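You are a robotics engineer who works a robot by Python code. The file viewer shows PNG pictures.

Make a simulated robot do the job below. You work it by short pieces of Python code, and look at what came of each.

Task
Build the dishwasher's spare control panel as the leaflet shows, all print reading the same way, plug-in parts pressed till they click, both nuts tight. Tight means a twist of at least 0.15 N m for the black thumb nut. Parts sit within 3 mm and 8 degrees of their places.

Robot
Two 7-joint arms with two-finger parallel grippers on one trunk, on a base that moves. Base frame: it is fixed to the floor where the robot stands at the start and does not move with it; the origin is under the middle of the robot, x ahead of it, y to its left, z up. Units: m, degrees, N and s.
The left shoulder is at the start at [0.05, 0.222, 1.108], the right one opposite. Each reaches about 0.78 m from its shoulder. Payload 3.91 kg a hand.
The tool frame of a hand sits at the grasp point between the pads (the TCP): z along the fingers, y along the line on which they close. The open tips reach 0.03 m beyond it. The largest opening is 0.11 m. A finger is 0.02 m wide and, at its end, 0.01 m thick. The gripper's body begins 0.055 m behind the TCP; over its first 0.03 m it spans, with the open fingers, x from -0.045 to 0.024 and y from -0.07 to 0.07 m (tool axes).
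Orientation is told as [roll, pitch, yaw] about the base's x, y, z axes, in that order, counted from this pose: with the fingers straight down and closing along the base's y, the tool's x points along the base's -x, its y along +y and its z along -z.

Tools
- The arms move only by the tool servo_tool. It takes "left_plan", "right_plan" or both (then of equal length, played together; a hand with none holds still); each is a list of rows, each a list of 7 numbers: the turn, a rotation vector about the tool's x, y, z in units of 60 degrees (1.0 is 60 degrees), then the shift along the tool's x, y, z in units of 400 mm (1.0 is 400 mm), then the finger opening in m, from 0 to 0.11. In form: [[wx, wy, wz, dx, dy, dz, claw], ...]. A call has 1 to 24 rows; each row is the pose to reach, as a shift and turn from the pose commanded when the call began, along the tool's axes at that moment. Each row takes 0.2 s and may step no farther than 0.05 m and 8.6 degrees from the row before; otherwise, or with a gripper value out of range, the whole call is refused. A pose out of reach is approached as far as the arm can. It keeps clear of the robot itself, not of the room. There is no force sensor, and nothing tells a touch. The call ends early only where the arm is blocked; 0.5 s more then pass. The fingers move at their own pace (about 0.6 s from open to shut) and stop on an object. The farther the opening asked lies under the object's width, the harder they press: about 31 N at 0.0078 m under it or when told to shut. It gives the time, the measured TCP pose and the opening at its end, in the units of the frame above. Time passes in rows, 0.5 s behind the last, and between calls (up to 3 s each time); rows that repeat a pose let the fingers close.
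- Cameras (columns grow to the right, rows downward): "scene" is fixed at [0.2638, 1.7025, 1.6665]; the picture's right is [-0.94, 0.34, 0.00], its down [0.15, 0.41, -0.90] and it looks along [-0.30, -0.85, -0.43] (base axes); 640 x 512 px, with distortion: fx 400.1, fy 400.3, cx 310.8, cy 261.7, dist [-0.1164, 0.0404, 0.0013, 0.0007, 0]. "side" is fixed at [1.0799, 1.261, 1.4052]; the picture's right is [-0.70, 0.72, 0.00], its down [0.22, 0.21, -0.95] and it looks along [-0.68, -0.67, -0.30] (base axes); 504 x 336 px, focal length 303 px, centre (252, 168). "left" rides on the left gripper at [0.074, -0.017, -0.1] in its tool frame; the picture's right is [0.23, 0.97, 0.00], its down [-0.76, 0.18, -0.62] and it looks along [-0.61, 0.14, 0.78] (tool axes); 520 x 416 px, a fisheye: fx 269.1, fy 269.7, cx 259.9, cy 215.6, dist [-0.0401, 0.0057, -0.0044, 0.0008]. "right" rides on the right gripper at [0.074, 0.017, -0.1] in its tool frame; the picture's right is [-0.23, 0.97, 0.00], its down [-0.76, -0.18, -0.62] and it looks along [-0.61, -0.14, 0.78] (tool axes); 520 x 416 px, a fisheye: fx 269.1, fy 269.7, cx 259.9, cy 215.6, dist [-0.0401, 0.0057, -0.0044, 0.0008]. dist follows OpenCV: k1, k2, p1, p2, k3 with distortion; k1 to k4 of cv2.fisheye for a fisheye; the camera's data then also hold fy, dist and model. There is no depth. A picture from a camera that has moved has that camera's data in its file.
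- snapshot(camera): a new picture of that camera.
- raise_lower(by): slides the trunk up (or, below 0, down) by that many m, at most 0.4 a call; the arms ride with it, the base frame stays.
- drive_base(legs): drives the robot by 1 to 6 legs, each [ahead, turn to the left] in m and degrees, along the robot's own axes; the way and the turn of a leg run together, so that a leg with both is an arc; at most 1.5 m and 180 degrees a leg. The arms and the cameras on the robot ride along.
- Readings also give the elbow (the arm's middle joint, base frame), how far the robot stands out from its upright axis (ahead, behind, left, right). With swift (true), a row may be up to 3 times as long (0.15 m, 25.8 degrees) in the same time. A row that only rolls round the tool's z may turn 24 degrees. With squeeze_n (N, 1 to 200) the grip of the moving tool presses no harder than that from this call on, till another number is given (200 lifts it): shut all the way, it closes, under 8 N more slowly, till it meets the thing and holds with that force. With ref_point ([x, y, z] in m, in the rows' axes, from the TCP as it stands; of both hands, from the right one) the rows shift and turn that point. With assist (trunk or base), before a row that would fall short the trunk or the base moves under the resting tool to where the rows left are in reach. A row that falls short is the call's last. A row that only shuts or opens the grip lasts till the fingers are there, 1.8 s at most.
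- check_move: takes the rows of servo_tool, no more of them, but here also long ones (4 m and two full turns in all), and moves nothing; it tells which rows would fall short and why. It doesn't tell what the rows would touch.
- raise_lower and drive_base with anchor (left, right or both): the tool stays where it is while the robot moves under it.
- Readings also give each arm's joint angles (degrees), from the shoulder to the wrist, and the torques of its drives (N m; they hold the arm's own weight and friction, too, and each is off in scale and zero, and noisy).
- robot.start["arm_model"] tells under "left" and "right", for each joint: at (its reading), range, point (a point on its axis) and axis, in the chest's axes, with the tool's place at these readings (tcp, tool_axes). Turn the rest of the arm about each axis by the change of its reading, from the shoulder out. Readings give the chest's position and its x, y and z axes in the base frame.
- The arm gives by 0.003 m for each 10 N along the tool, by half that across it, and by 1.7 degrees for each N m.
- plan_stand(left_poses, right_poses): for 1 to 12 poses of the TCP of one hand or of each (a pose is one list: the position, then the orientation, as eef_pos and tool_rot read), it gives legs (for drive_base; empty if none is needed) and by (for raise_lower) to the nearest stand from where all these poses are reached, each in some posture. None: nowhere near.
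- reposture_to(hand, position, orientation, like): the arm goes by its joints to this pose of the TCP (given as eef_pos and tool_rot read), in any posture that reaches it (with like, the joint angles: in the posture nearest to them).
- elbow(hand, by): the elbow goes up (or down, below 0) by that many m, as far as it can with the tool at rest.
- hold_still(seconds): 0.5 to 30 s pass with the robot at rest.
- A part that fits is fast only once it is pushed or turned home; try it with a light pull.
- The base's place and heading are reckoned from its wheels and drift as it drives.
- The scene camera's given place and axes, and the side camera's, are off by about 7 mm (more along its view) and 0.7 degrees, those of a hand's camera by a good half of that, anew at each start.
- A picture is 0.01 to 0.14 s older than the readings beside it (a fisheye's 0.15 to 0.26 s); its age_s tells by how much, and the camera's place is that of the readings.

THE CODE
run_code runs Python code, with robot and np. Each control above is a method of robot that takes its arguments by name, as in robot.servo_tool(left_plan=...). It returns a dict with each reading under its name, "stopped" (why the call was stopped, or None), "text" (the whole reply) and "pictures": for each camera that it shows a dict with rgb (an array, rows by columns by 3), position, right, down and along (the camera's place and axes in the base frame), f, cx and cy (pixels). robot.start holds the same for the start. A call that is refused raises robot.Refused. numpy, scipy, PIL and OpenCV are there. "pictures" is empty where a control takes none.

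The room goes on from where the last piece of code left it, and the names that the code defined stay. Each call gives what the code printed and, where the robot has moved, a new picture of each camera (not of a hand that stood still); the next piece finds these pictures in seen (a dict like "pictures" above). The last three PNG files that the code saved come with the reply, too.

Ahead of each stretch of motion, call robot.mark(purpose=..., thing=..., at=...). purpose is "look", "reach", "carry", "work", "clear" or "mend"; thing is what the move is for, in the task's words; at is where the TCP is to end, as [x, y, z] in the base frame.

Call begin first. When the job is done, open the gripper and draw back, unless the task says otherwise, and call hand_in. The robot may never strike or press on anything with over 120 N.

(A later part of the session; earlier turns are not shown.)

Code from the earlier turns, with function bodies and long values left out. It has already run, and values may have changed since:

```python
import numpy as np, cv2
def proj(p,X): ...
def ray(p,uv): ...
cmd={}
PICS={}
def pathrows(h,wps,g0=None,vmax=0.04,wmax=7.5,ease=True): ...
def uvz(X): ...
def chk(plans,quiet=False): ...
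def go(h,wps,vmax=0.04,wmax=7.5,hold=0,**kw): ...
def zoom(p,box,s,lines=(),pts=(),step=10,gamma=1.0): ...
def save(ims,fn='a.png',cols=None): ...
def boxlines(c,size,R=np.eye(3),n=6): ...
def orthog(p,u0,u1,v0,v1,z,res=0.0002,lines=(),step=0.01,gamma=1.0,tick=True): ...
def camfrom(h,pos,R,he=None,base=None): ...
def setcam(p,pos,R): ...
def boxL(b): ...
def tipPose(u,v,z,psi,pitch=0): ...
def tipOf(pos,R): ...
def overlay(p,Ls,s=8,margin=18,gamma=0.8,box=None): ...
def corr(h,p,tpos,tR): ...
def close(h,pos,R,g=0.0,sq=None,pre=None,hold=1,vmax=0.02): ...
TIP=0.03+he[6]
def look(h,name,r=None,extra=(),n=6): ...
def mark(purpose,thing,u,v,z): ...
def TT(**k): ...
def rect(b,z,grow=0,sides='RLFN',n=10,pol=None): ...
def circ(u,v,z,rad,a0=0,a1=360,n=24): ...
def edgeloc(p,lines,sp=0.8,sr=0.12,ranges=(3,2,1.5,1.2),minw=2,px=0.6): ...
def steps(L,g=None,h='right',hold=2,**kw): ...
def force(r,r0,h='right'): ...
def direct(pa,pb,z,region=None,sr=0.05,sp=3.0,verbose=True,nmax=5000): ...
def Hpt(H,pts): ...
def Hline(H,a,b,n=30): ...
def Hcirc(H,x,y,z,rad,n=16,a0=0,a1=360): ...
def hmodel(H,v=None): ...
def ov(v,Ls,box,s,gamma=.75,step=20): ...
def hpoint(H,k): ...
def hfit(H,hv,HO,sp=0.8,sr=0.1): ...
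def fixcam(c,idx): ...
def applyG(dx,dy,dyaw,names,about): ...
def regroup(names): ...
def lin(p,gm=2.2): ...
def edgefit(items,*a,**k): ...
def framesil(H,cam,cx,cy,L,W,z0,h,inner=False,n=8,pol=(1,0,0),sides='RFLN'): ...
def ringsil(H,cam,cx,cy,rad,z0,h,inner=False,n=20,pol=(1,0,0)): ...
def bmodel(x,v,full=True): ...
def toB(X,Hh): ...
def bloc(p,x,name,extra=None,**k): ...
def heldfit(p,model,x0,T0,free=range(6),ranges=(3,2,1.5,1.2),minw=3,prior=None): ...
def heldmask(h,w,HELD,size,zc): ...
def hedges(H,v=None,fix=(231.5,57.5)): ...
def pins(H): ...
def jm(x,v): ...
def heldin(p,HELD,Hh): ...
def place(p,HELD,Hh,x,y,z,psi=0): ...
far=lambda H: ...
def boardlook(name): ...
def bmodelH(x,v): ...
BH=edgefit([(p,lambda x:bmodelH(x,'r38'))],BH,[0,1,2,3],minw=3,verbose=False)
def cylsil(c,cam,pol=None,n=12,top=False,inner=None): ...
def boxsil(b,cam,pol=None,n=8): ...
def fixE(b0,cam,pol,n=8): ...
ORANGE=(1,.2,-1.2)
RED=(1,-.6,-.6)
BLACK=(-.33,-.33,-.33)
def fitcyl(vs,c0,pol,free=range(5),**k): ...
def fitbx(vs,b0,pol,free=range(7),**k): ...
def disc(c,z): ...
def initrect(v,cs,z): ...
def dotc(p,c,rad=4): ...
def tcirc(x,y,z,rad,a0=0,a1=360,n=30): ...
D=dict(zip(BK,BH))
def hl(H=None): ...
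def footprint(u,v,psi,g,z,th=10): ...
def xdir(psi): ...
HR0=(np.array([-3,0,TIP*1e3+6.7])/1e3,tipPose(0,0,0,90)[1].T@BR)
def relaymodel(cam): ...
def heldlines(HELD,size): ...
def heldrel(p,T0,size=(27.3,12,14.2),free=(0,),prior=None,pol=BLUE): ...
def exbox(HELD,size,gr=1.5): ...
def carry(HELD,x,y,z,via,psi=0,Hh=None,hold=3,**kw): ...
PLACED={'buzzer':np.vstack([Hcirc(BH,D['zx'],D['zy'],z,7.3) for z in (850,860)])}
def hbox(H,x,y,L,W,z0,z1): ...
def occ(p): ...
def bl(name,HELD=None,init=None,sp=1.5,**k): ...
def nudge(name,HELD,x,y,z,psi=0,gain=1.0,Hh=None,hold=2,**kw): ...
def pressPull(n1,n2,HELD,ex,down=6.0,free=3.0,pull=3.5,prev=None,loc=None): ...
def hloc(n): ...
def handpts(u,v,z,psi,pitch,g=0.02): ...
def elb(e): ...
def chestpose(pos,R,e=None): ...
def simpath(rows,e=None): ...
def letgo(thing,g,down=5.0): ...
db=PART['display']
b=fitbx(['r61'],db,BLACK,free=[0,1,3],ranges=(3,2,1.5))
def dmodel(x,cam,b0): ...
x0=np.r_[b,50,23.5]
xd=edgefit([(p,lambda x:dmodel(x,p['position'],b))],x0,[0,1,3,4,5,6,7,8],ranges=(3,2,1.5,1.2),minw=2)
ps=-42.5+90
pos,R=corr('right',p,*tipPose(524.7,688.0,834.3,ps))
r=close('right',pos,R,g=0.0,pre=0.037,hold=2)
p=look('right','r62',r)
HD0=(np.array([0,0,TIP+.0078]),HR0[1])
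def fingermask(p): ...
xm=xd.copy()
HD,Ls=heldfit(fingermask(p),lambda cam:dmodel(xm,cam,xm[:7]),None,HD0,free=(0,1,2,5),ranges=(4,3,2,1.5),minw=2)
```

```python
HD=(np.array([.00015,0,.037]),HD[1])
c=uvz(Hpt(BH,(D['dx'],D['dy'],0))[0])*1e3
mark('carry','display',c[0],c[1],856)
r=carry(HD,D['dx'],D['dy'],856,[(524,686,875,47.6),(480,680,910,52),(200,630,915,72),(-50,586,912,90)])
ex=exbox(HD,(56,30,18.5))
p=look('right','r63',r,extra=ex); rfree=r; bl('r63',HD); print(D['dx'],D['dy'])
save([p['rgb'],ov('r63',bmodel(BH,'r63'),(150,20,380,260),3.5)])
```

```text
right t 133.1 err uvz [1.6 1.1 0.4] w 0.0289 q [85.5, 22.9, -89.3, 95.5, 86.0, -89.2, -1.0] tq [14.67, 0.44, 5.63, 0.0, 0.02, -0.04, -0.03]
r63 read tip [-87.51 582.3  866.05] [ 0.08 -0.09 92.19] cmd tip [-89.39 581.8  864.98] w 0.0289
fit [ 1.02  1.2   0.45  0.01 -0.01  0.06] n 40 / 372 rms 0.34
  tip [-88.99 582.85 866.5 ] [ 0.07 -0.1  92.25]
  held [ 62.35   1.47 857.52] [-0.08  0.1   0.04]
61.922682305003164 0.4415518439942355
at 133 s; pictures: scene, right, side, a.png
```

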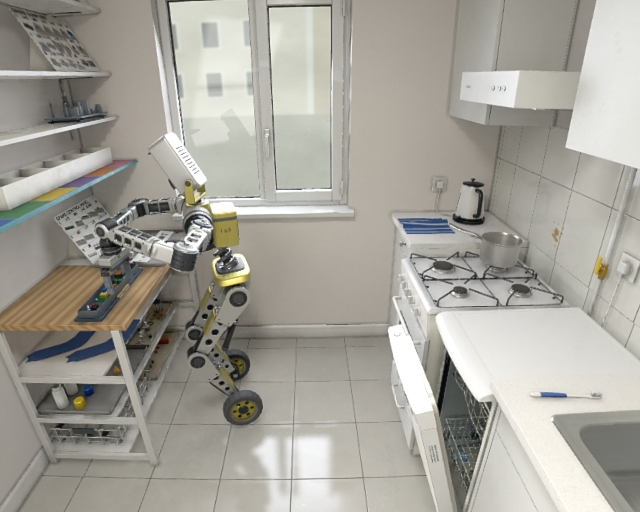

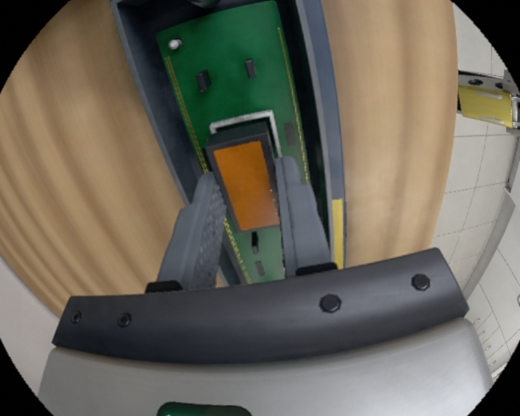

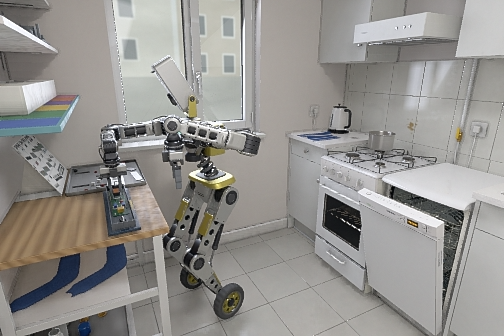

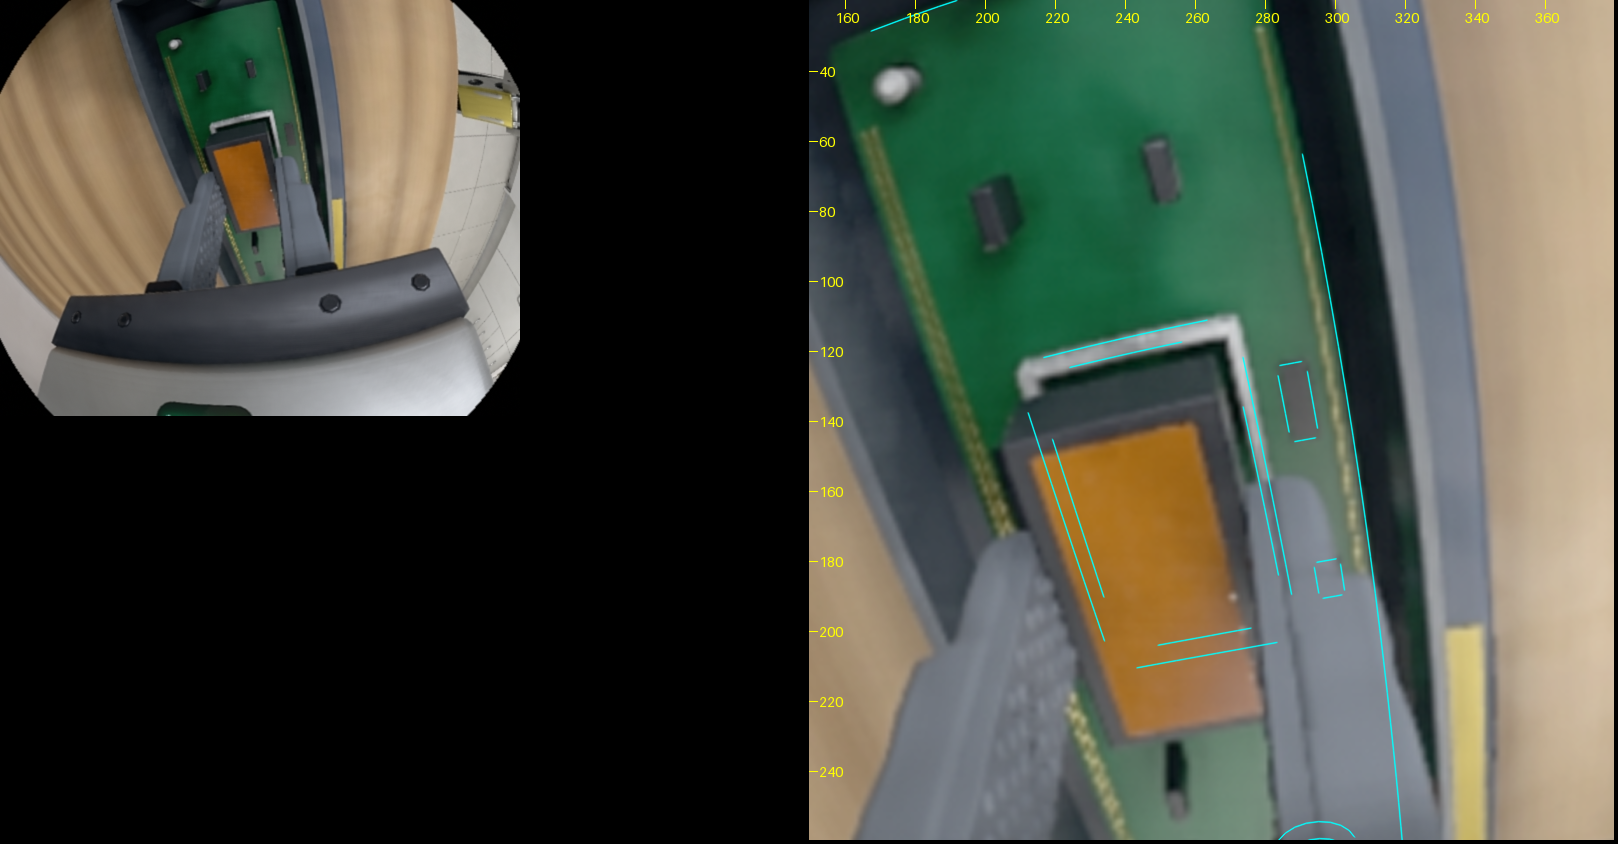

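```python
EXTRA=lambda name:[]
def blines(name):
    p=PICS[name]; L=bmodel(BH,name); cam=toB(p['position'],BH)
    if cam[1]<-45: L=L[1:]
    L+=[(Hline(BH,(148,D['W']/2,D['z']),(-100,D['W']/2,D['z']),50),(.7,-.1,.7))]
    return L+EXTRA(name)
def bl(name,HELD=None,init=None,sp=1.5,**k):
    p=PICS[name]
    if init is not None: setcam(p,*PICS[init]['pose'])
    occ(p); edgeloc(p,blines(name),minw=3,sp=sp,**k)
    if HELD is not None: print('  held',*[a.round(2) for a in heldin(p,HELD,BH)])
bl('r63',HD)
r=nudge('r63',HD,D['dx'],D['dy'],851.5,gain=0.7); rfree=r
p=look('right','r64',r,extra=ex); bl('r64',HD)
save([ov('r64',blines('r64'),(170,90,330,200),8)])
```

```text
fit [ 0.99  1.25  0.3   0.02 -0.01  0.04] n 38 / 422 rms 0.31
  tip [-89.03 582.8  866.35] [ 0.08 -0.11 92.23]
  held [ 62.3    1.42 857.37] [-0.08  0.11  0.02]
right t 134.0 err uvz [0.1 0.4 1. ] w 0.0289 q [84.9, 22.7, -89.7, 95.3, 85.3, -88.7, -1.0] tq [13.88, 0.06, 5.46, -0.09, -0.05, 0.06, 0.0]
r64 read tip [-89.87 581.96 860.02] [ 0.05 -0.09 92.19] cmd tip [-89.65 581.09 859.11] w 0.0289
fit [ 0.71 -0.11 -0.45  0.   -0.01  0.05] n 32 / 422 rms 0.33
  tip [-90.02 582.67 859.58] [ 0.04 -0.1  92.24]
  held [ 61.31   1.32 850.6 ] [-0.04  0.1   0.03]
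at 134 s; pictures: scene, right, side, a.png
```

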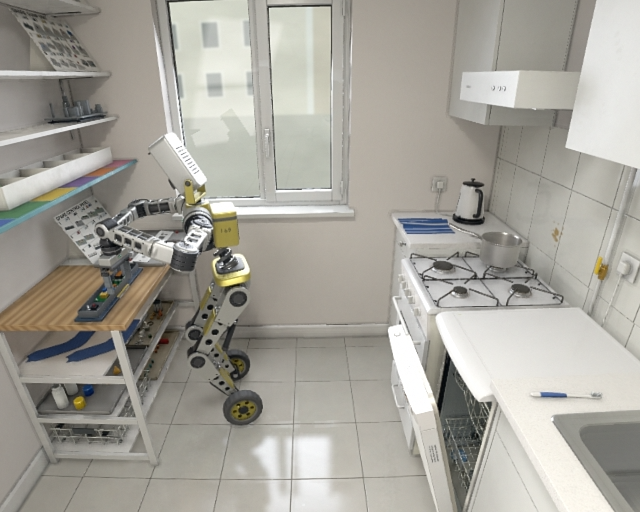

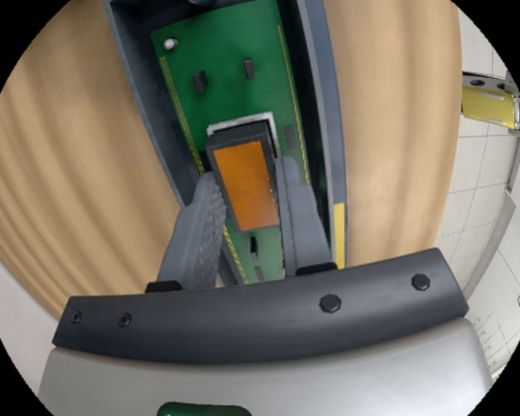

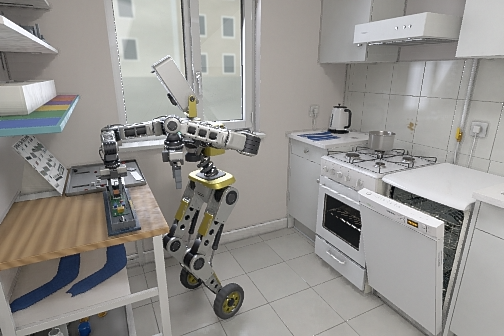

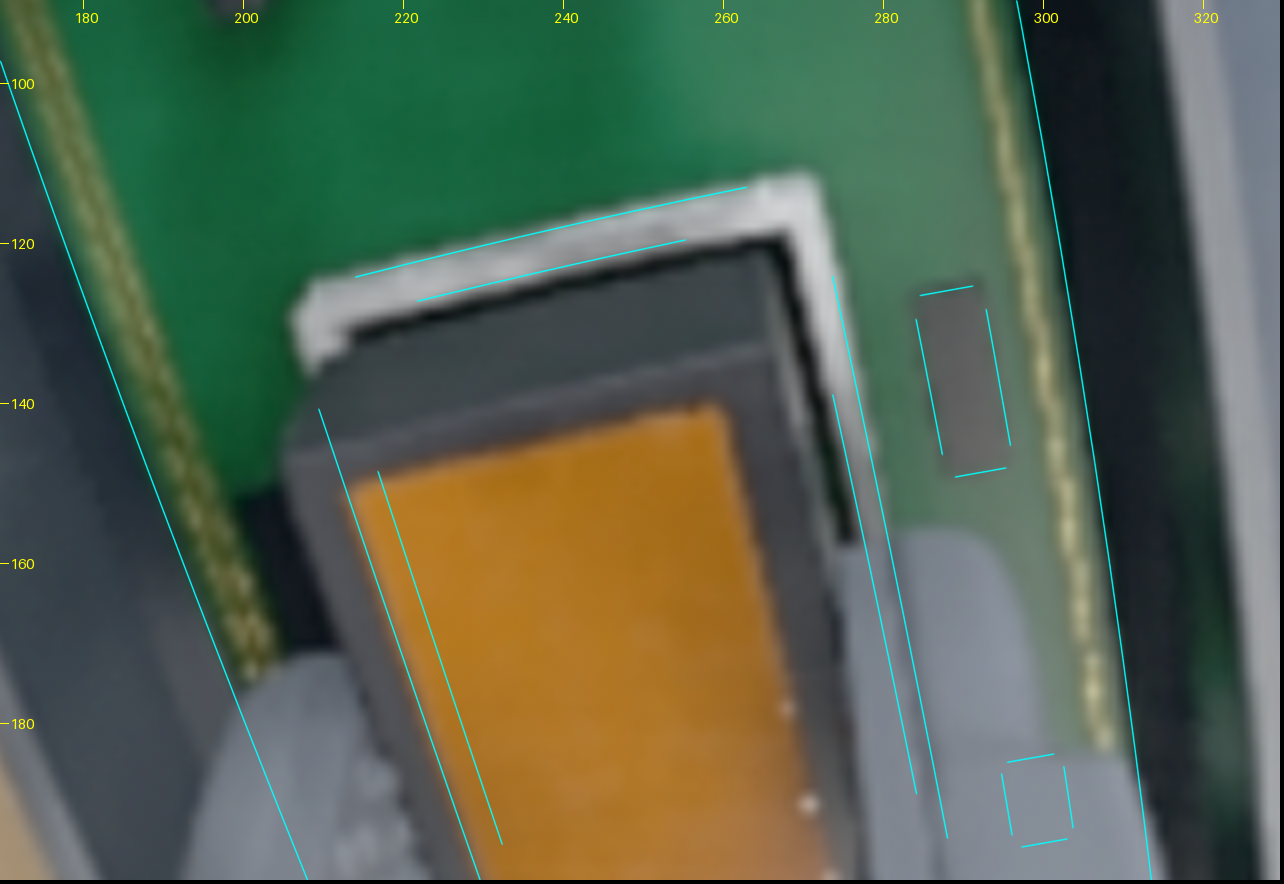

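```python
mark('work','display',c[0],c[1],856)
a=(.3,-.8)
r=steps([(*a,0.1),(*a,-0.5),(*a,-1.8),(*a,-3.5),(*a,-5.5),(*a,-7.5)],hold=2)
p=look('right','r65',r,extra=ex); bl('r65',HD); print(force(r,rfree))
save([ov('r65',blines('r65'),(170,90,330,200),8)])
```

```text
right t 135.7 err uvz [0.3 0.6 2.2] w 0.0289 q [84.3, 22.5, -90.1, 95.1, 84.7, -88.4, -0.9] tq [12.95, -0.46, 4.38, -0.09, -0.23, -0.03, 0.07]
r65 read tip [-89.78 581.08 853.94] [ 0.04  0.16 92.22] cmd tip [-89.35 580.29 851.61] w 0.0289
fit [ 0.4   0.36  0.98  0.03 -0.02  0.01] n 20 / 422 rms 0.3
  tip [-90.27 581.34 854.92] [ 0.03  0.12 92.23]
  held [ 61.05   0.01 845.95] [-0.03 -0.13  0.02]
[-0.1  0.3 -2.9]
at 136 s; pictures: scene, right, side, a.png
```

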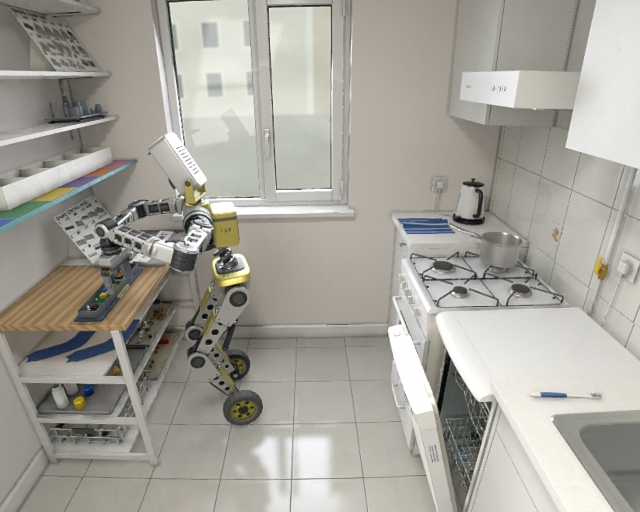

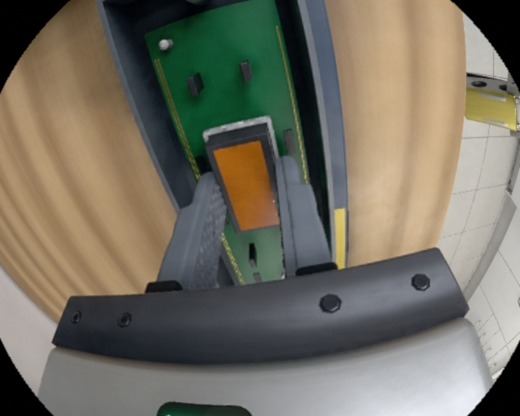

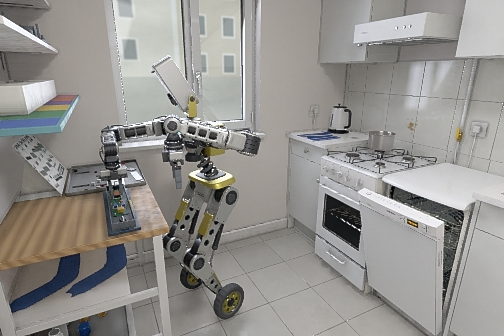

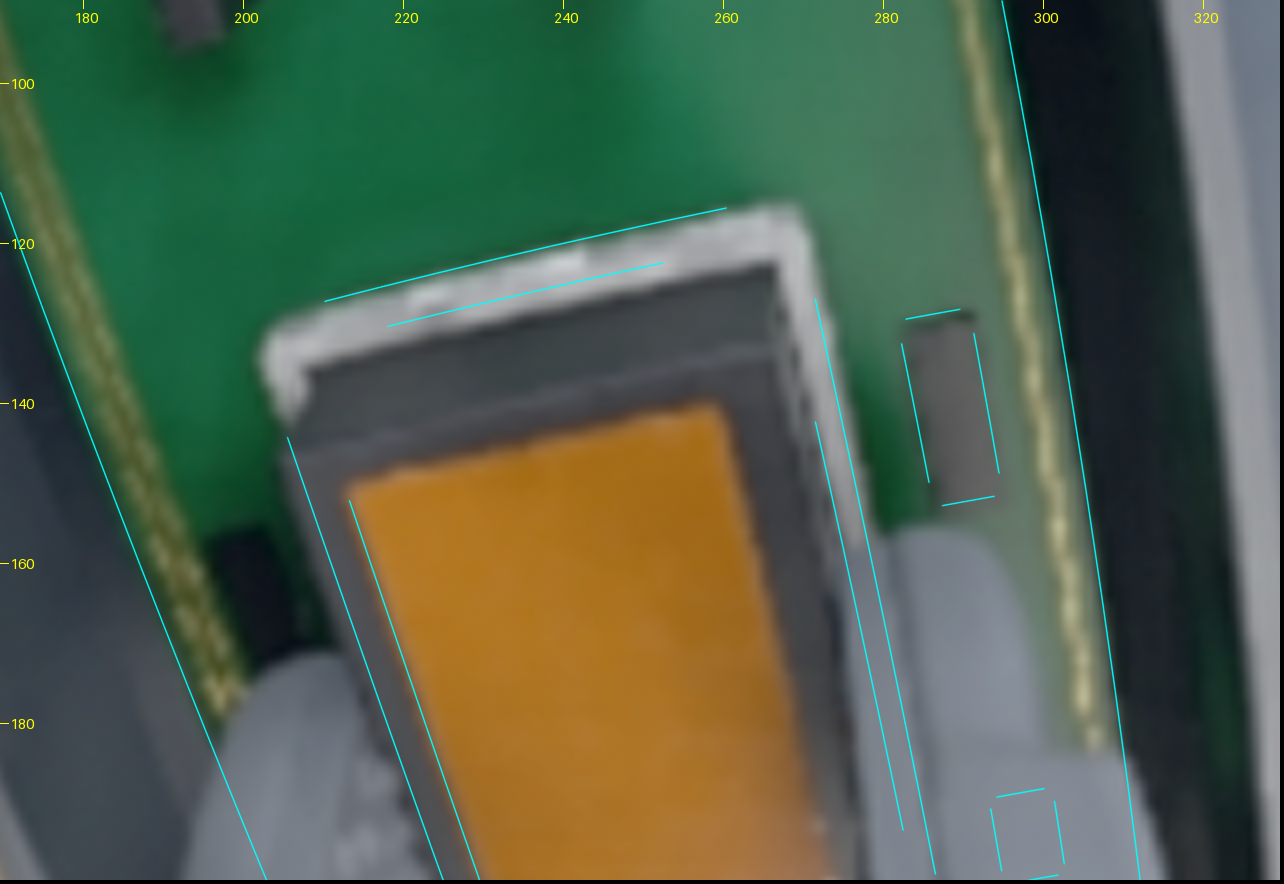

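```python
r=pressPull('r66','r67',HD,ex,prev='r65',down=8,free=2.0,pull=4)
hloc('r65');hloc('r66');hloc('r67')
save([zoom('r66',(130,20,370,230),3.5),zoom('r67',(130,20,370,230),3.5)])
```

```text
right t 136.6 err uvz [ 0.3  0.6 10.2] w 0.0289 q [84.2, 22.5, -90.0, 95.0, 84.5, -88.4, -1.0] tq [7.23, -0.21, 0.3, -0.45, -0.24, 0.33, 0.02]
r66 read tip [-89.3  581.41 854.01] [-0.11  0.13 92.14] cmd tip [-89.35 580.29 843.61] w 0.0289
fit [ 0.2   0.84  0.96  0.03 -0.01  0.02] n 20 / 422 rms 0.32
  tip [-90.17 581.32 854.97] [-0.11  0.1  92.16]
  held [ 61.14   0.01 845.99] [ 0.11 -0.1  -0.05]
[ -1.6   0.6 -17.8]
right t 137.5 err uvz [0.8 0.5 0.4] w 0.0289 q [84.3, 22.6, -89.9, 95.3, 84.6, -88.6, -0.8] tq [14.98, -0.3, 5.38, -0.42, -0.01, -0.39, 0.02]
right t 138.8 err uvz [-0.2  1.1 -0.1] w 0.0295 q [84.6, 22.4, -89.6, 95.2, 85.0, -89.1, -0.7] tq [14.19, 0.05, 5.76, -0.01, -0.02, -0.05, -0.03]
r67 read tip [-89.57 581.26 857.84] [ 0.05  0.34 92.15] cmd tip [-89.35 580.29 857.61] w 0.0295
fit [-0.25 -0.37  0.06  0.   -0.    0.02] n 15 / 422 rms 0.18
  tip [-89.14 581.15 857.89] [ 0.05  0.33 92.17]
  held [ 62.21  -0.22 848.92] [-0.04 -0.34 -0.04]
[ 0.5 -0.2  1.1]
fit [ 0.05 -0.49  0.09  0.01  0.01  0.02] n 37 / 136 rms 0.2
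  tip [-89.34 581.29 854.03] [ 0.05  0.16 92.24]
fit [-0.1  -0.28  0.42  0.02  0.01  0.05] n 37 / 136 rms 0.21
  tip [-89.   581.4  854.43] [-0.09  0.12 92.19]
fit [-0.04 -0.35  0.15  0.01  0.01  0.03] n 37 / 136 rms 0.15
  tip [-89.23 581.33 857.99] [ 0.06  0.33 92.18]
at 139 s; pictures: scene, right, side, a.png
```

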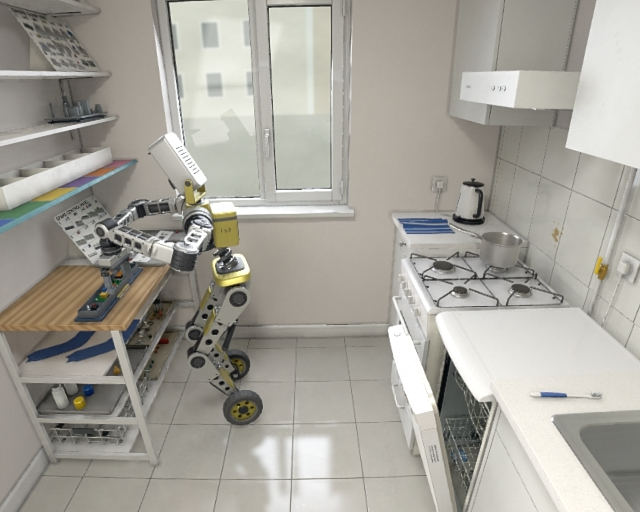

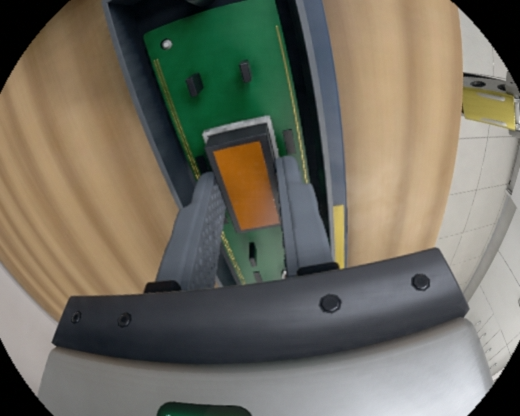

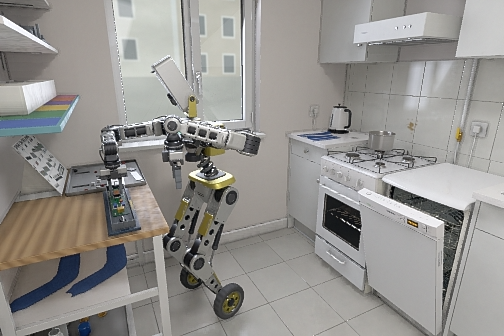

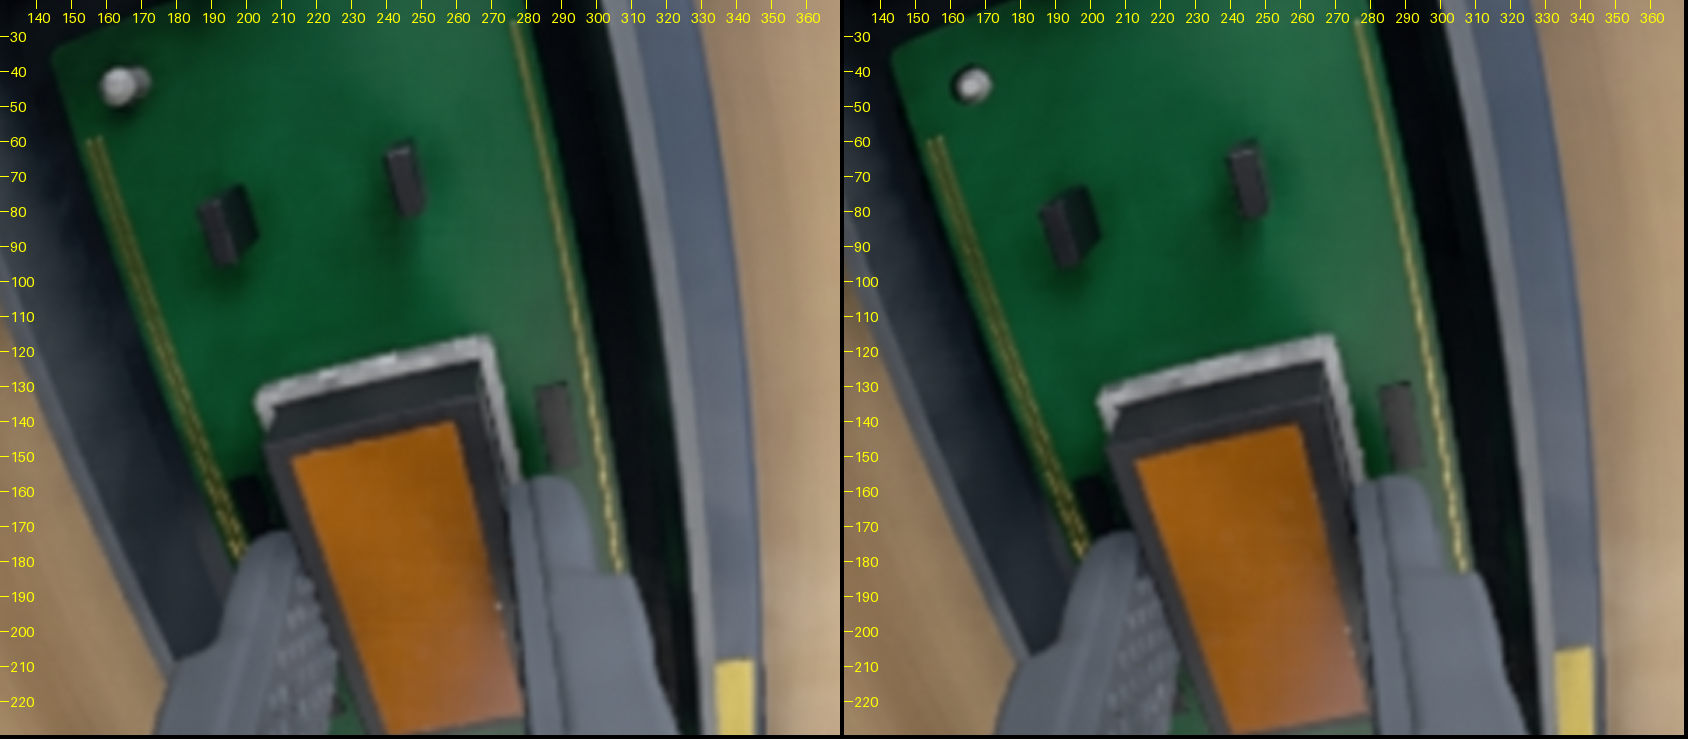

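```python
def pbox(x,y,L,W,H,z0=None):
    c=uvz(Hpt(BH,(x,y,0))[0])*1e3; return np.array([c[0],c[1],D['z'] if z0 is None else z0,BH[2],L,W,H])
PK=np.array([4,12,4,-12,119,12,119,-12,7.5,3,14.])
ims=[]
for v,box in (('r41',(160,160,220,220)),('r49',(200,10,290,70)),('r57',(150,25,240,85)),('r63',(180,50,270,110)),('r43',(40,200,100,260)),('r64',(230,225,290,285))):
    Ls=sum([boxL(pbox(PK[2*i],PK[2*i+1],*PK[8:])) for i in range(4)],[])
    ims.append(ov(v,Ls,box,6.5,gamma=.6,step=10))
save(ims,cols=3)
```

```text
at 139 s; pictures: a.png
```

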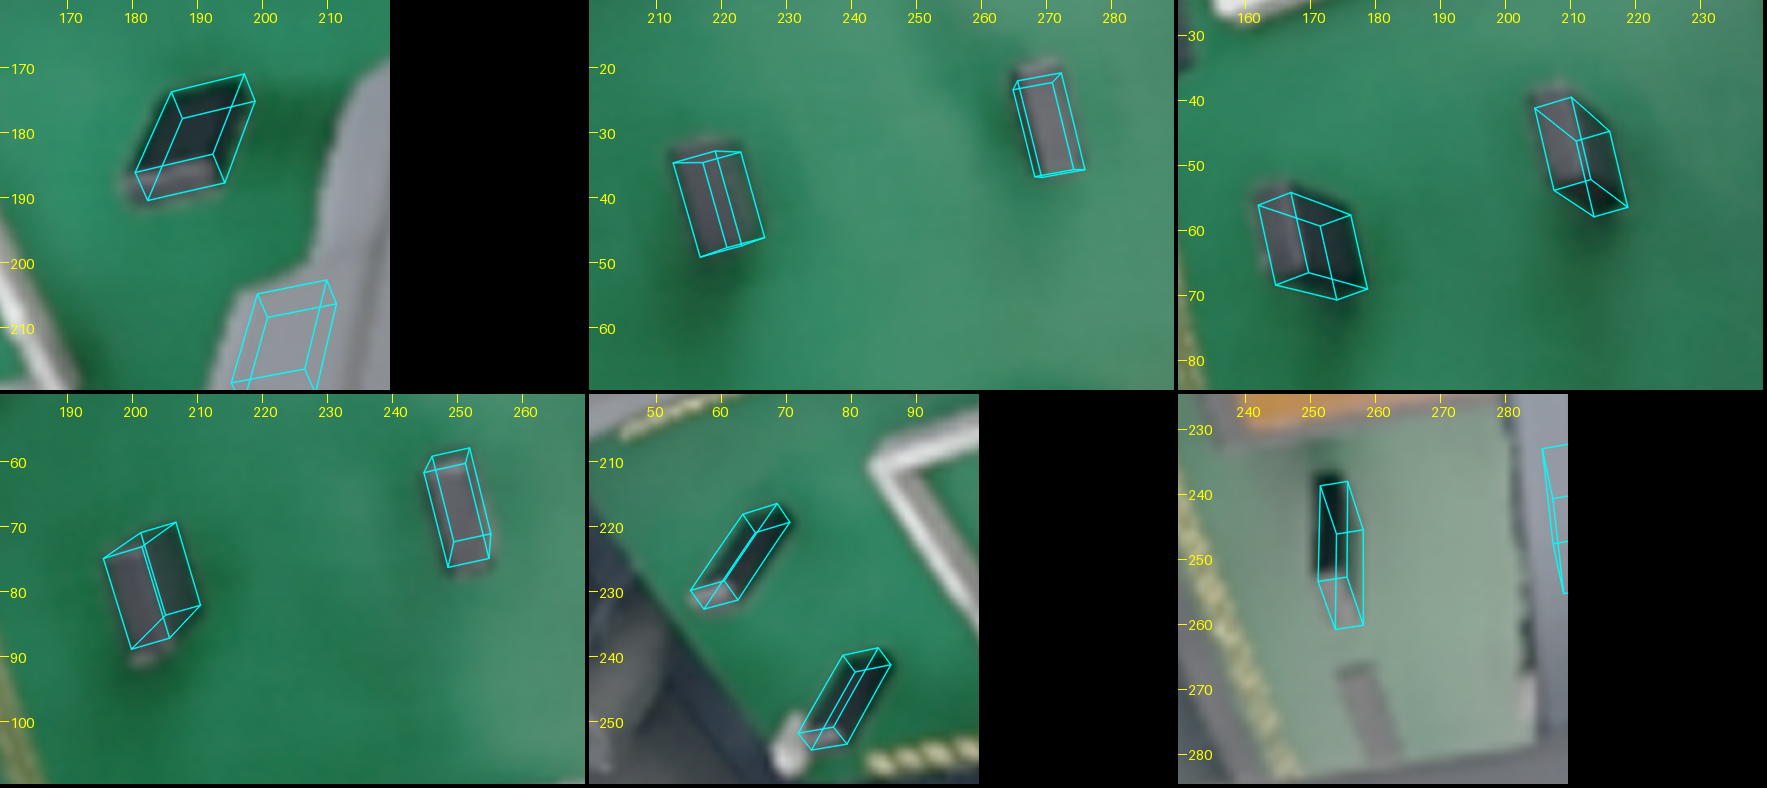

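```python
PP=(.6,-1.5,0)
def postxy(x): return [(x[0],x[2]),(x[0],x[3]),(x[1],x[4]),(x[1],x[5])]
def pmodel(x,v,x0=None,which=range(4)):
    out=[]; cam=PICS[v]['position']; x0=x if x0 is None else x0
    for i in which:
        a,b_=postxy(x)[i],postxy(x0)[i]
        out+=fixE(pbox(*b_,*x0[6:9]),cam,PP,n=5)(pbox(*a,*x[6:9]))
    return out
x0=np.array([4.5,118.5,12,-12,12,-12,8.3,3,14.5])
vs=['r41','r42','r43','r44','r49','r50','r51','r56','r57','r58','r63','r64']
xp=edgefit([(PICS[v],lambda x,v=v:pmodel(x,v,x0)) for v in vs],x0,range(9),ranges=(2.5,2,1.5,1.2),minw=2)
ims=[]
for v,box in (('r41',(160,160,220,220)),('r49',(200,10,290,70)),('r57',(150,25,240,85)),('r63',(180,50,270,110)),('r43',(40,200,100,260)),('r64',(230,225,290,285))):
    Ls=sum([boxL(pbox(*a,*xp[6:9])) for a in postxy(xp)],[])
    ims.append(ov(v,Ls,box,6.5,gamma=.6,step=10))
save(ims,cols=3)
```

```text
fit [  4.53 118.43  11.97 -11.98  12.13 -11.64   8.39   3.51  14.99] n 807 / 1440 rms 0.25
at 139 s; pictures: a.png
```

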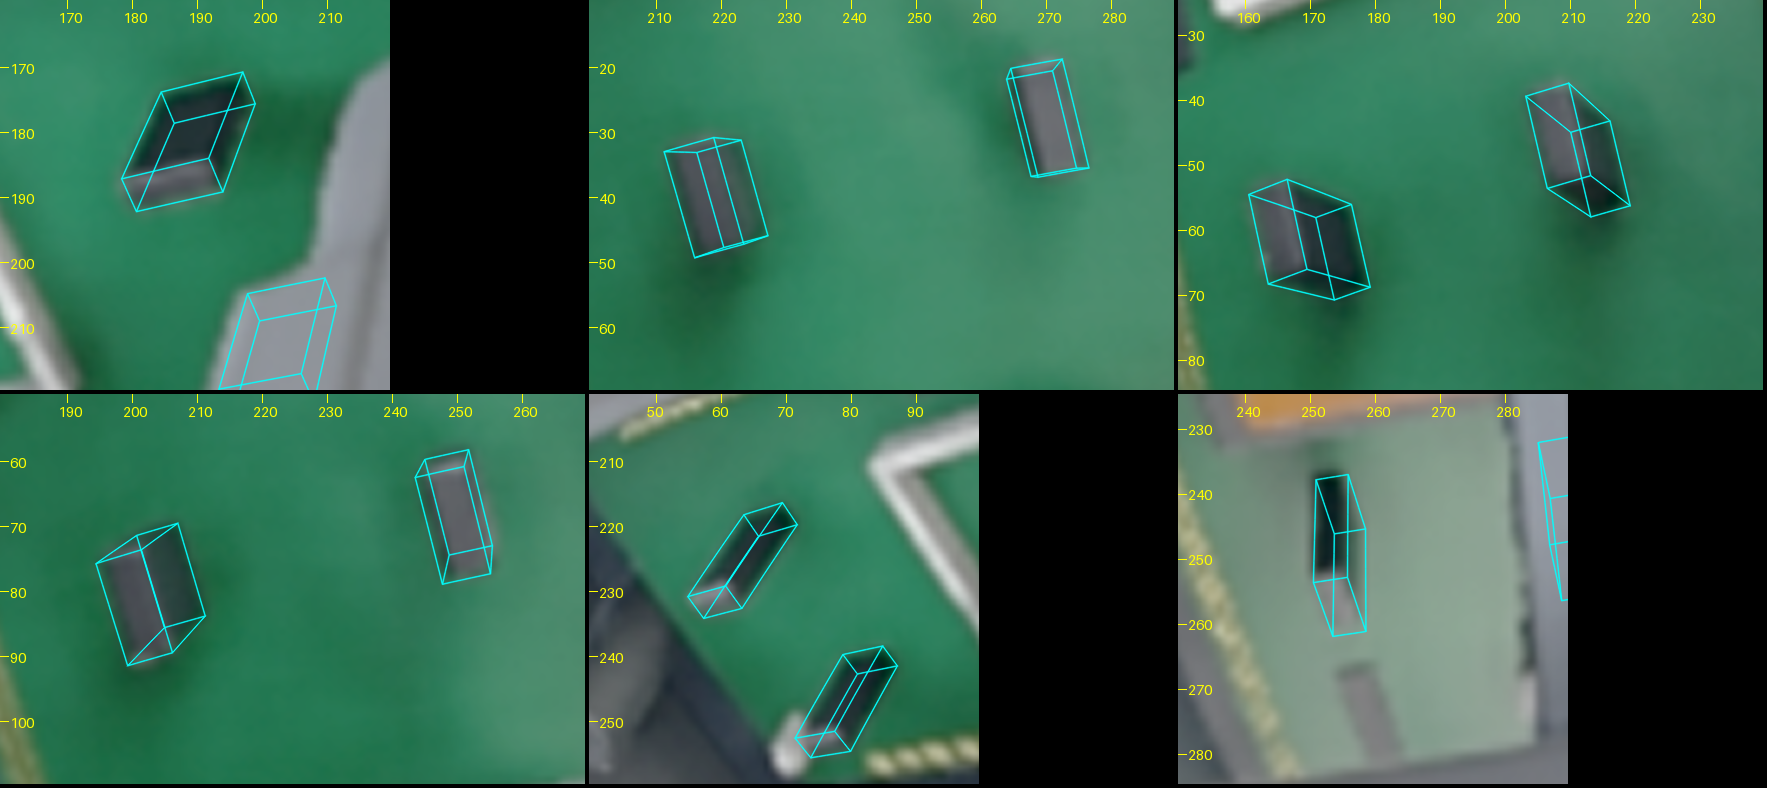

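```python
POST=[(4.53,12.0),(4.53,-12.0),(118.43,12.1),(118.43,-11.75)]
def ringm(c,cam,n=14):
    # c: u,v,z0,ro,h,ri
    cc=uvz(cam)*1e3; a0=np.degrees(np.arctan2(cc[1]-c[1],cc[0]-c[0]))
    return cylsil(c,cam,RED,n=n)
for v in ('r54','r55'):
    cr=fitcyl([v],[545.7,516.1,826,8,6.5],RED,free=[0,1],ranges=(5,4,3,2,1.5))
cr=fitcyl(['r54','r55'],[545.7,516.1,826,8,6.5],RED,free=[0,1,3,4],ranges=(5,4,3,2,1.5))
save([orthog('r55',.50,.60,.47,.57,.8286,res=.00015,gamma=.7,lines=[circ(cr[0],cr[1],826+cr[4],cr[3])]),orthog('r54',.50,.60,.47,.57,.8286,res=.00015,gamma=.7,lines=[circ(cr[0],cr[1],826+cr[4],cr[3])])])
save([PICS['r54']['rgb'],PICS['r55']['rgb']],fn='b.png')
```

```text
fit [545.23 516.87 826.     8.     6.5 ] n 19 / 24 rms 0.34
fit [544.64 516.52 826.     8.     6.5 ] n 13 / 24 rms 0.23
Traceback (most recent call last):
  File "code78", line 25, in fitcyl
    def fitcyl(vs,c0,pol,free=range(5),**k): return edgefit([(PICS[v],lambda c,v=v:cylsil(c,PICS[v]['position'],pol)) for v in vs],c0,free,minw=2,**k)
                                                    ~~~~~~~^^^^^^^^^^^^^^^^^^^^^^^^^^^^^^^^^^^^^^^^^^^^^^^^^^^^^^^^^^^^^^^^^^^^^^^^^^^^^^^^^^^^^^^^^^^
  File "code64", line 3, in edgefit
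    def edgefit(items,*a,**k): return _edgefit([(lin(p,2.1),m) for p,m in items],*a,**k)
                                      ~~~~~~~~^^^^^^^^^^^^^^^^^^^^^^^^^^^^^^^^^^^^^^^^^^
  File "code57", line 25, in edgefit
    s=least_squares(f,x[free],max_nfev=12); x[free]=s.x
  File "code57", line 23, in f
    r_=((L-Qm)*N).sum(1)*Wt; r_=r_/(1+(r_/0.35)**2)**.3
         ~^~~
ValueError: operands could not be broadcast together with shapes (68,2) (48,2)
at 139 s; pictures: none, as the robot has not moved
```

```python
def ringm(c,cam,c0=None,n=14):
    c0=c if c0 is None else c0
    cc=uvz(cam)*1e3; a0=np.degrees(np.arctan2(cc[1]-c0[1],cc[0]-c0[0])); u,v,z0,rad,h=c[:5]; po=-np.array(RED)
    return [(circ(u,v,z0+h,rad,a0+95,a0+265,n),po),(circ(u,v,z0,rad,a0-80,a0+80,n),po)]
def fitring(vs,c0,free=(0,1),ranges=(4,3,2,1.5)):
    c0=np.array(c0,float); return edgefit([(PICS[v],lambda c,v=v:ringm(c,PICS[v]['position'],c0)) for v in vs],c0,list(free),minw=2,ranges=ranges)
cr=fitring(['r54','r55'],[545,516.6,826,8,6.5],free=[0,1,3])
fitring(['r47','r48'],[107.5,719.8,826,8,6.5],free=[0,1,3,4])
save([orthog('r55',.50,.60,.47,.57,.8286,res=.00015,gamma=.7,lines=[circ(cr[0],cr[1],826+cr[4],cr[3])]),orthog('r54',.50,.60,.47,.57,.8286,res=.00015,gamma=.7,lines=[circ(cr[0],cr[1],826+cr[4],cr[3])])])
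save([zoom('r54',(0,0,300,260),3),zoom('r55',(0,0,300,260),3)],fn='b.png')
```

```text
fit [544.98 516.76 826.     7.66   6.5 ] n 45 / 56 rms 0.37
fit [105.91 719.91 826.     8.12   6.88] n 53 / 56 rms 0.31
at 139 s; pictures: a.png, b.png
```

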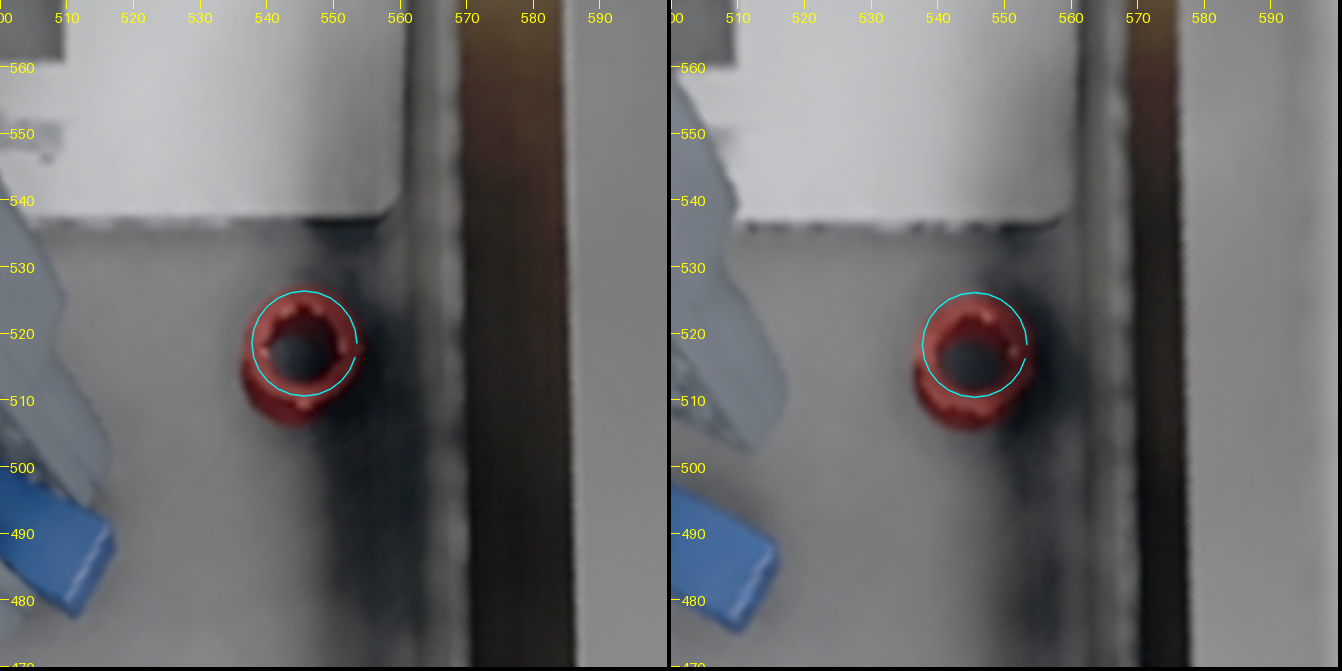

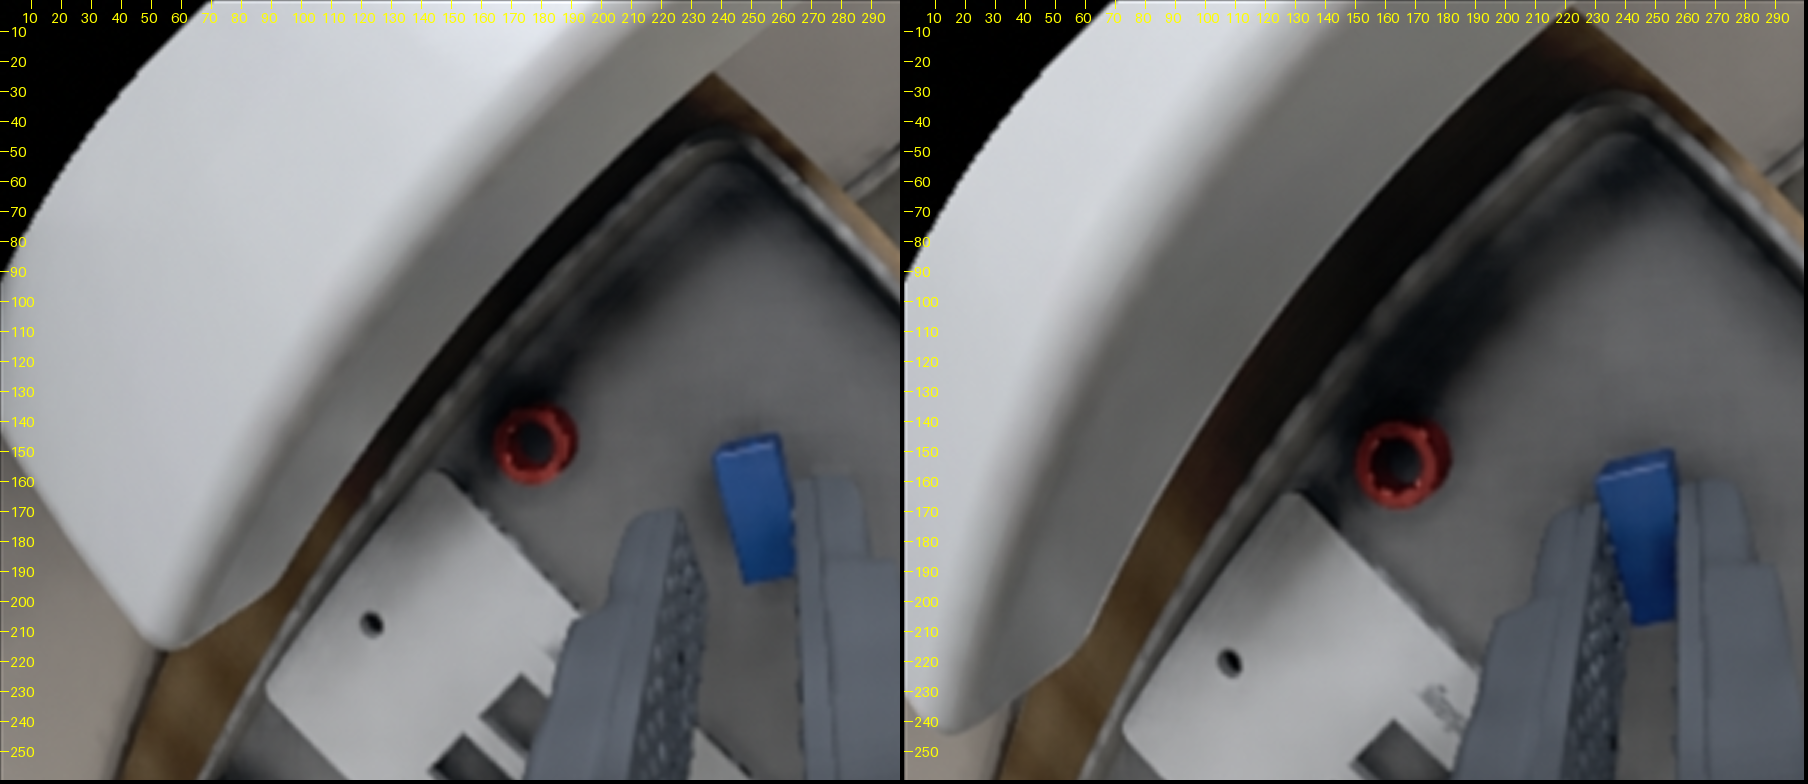

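```python
for v in ('r54','r55'): print(v,(uvz(PICS[v]['position'])*1e3).round(1))
def uzray(v,uv):
    p=PICS[v]; c=uvz(p['position'])*1e3; d=uvz(ray(p,np.array([uv],float))[0]); return c,d
def tri2(a,b_):
    (c1,d1),(c2,d2)=uzray(*a),uzray(*b_)
    s=np.linalg.solve(np.array([[d1[0],-d2[0]],[d1[2],-d2[2]]]),[c2[0]-c1[0],c2[2]-c1[2]]); return (c1+s[0]*d1).round(1),(c2+s[1]*d2).round(1)
print('lower edge',tri2(('r54',(153.5,103)),('r55',(131,100))))
TT(r54=(91,196),r55=(60,214)); TT(r54=(55,215),r55=(13,243))
sc=robot.snapshot(camera='scene')['pictures']['scene']; sd=robot.snapshot(camera='side')['pictures']['side']; lf=robot.snapshot(camera='left')['pictures']['left']
save([zoom(dict(rgb=sd['rgb']),(85,110,145,200),8),zoom(dict(rgb=sd['rgb']),(150,110,210,200),8),lf['rgb']])
```

```text
r54 [523.4 450.8 996.3]
r55 [523.3 453.6 971.1]
lower edge (array([562.9, 490.2, 877.9]), array([562.9, 490.2, 877.9]))
[553.3 536.6 899.8] [array([-0.1, -0.2]), array([0.1, 0.2])]
[553.5 532.  929. ] [array([0. , 0.1]), array([-0. , -0.1])]
at 139 s; pictures: a.png
```

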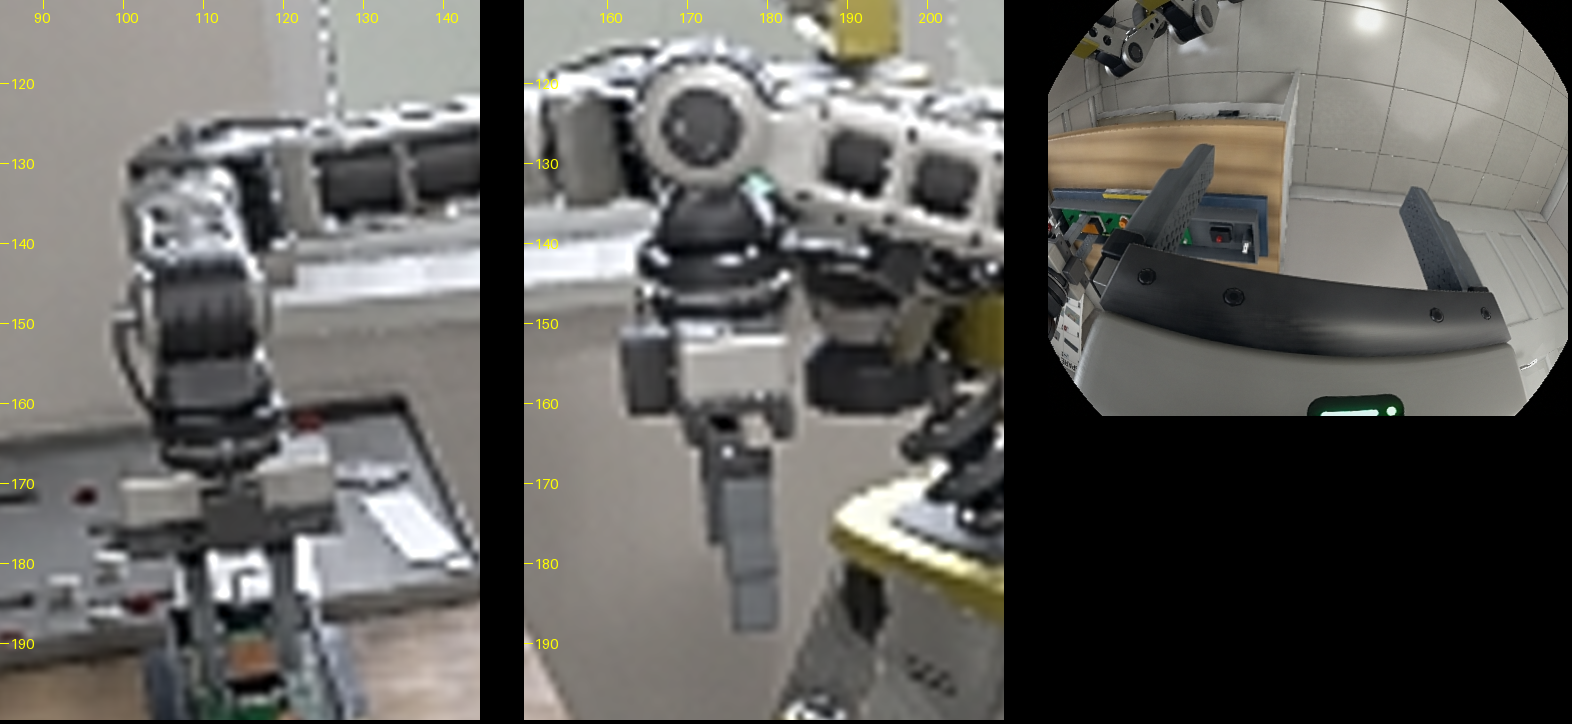

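```python
t0=tipOf(*cmd['right']); TH=19
wps=[(*tipPose(t0[0],t0[1],888,92),.038),(*tipPose(-50,586,912,92,2),.034),(*tipPose(200,600,915,91,10),.026),(*tipPose(440,530,912,90,TH),.022),(*tipPose(510,516,890,90,TH),.022),(*tipPose(538,514.7,857,90,TH),.022)]
rows=pathrows('right',wps+[(*tipPose(548,514.7,829,90,TH),.022)]); ok=chk({'right':rows}); sim=simpath(rows); print(ok,sim[-1][0].round(0),sim[-1][2].round(0),sim[-1][3].round(0),max(s[2][0] for s in sim))
for w in ((538,514.7,857),(548,514.7,829)):
    b_,c_=handpts(*w,90,TH); print('body',b_[b_[:,0].argsort()[-2:]].round(0),'cam',c_[c_[:,2].argsort()[:4]].round(0))
if ok and max(s[2][0] for s in sim)<545:
    t0=letgo('display',0.037,down=6.0)
    PLACED['display']=hbox(BH,D['dx'],D['dy'],56.5,30.5,850,865.5)
    mark('reach','red ring',548,514.7,829.3)
    r=go('right',wps,hold=3)
    p=look('right','r68',r); print(elb(r))
    cr=fitring(['r68'],[545,516.7,826,8,6.7])
    save([p['rgb'],overlay('r68',ringm(cr,p['position']),s=7,margin=40)])
```

```text
True [  88.  119. -103.  108.   67.  -78.  -78.] [ 493.  237. 1111.] [ 477.  515. 1035.] 495.41808340114454
body [[534. 585. 943.]
 [534. 445. 943.]] cam [[552. 518. 981.]
 [552. 478. 981.]
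 [590. 478. 994.]
 [590. 518. 994.]]
body [[544. 585. 915.]
 [544. 445. 915.]] cam [[562. 518. 953.]
 [562. 478. 953.]
 [600. 478. 966.]
 [600. 518. 966.]]
right t 139.5 err uvz [0.  1.6 2.6] w 0.03 q [84.1, 22.5, -89.8, 95.1, 84.5, -88.7, -0.8] tq [12.8, -0.78, 4.79, -0.44, -0.17, 0.07, -0.05]
right t 140.1 err uvz [-0.7  0.8  1.5] w 0.0368 q [84.1, 22.2, -89.8, 94.8, 84.5, -88.7, -0.9] tq [14.23, -0.5, 5.46, -0.01, -0.07, -0.02, 0.04]
right t 144.6 err uvz [-2.9 -0.4  0.9] w 0.0221 q [89.0, 120.3, -98.0, 111.2, 68.4, -85.1, -78.2] tq [0.21, 0.39, 5.27, -0.04, -0.39, -0.09, 0.02]
r68 read tip [535.55 513.81 858.13] [-0.06 19.09 90.12] cmd tip [538.  514.7 857. ] w 0.0221
[ 493.  231. 1107.]
code57:26: RuntimeWarning: Mean of empty slice.
  if verbose: print('fit',x.round(2),'n',int((Wt>0).sum()),'/',len(Wt),'rms',np.sqrt((s.fun[:len(Wt)][Wt>0]**2).mean()).round(2))
numpy/_core/_methods.py:144: RuntimeWarning: invalid value encountered in scalar divide
  ret = ret.dtype.type(ret / rcount)
fit [545.  516.7 826.    8.    6.7] n 0 / 28 rms nan
at 145 s; pictures: scene, right, side, a.png
```

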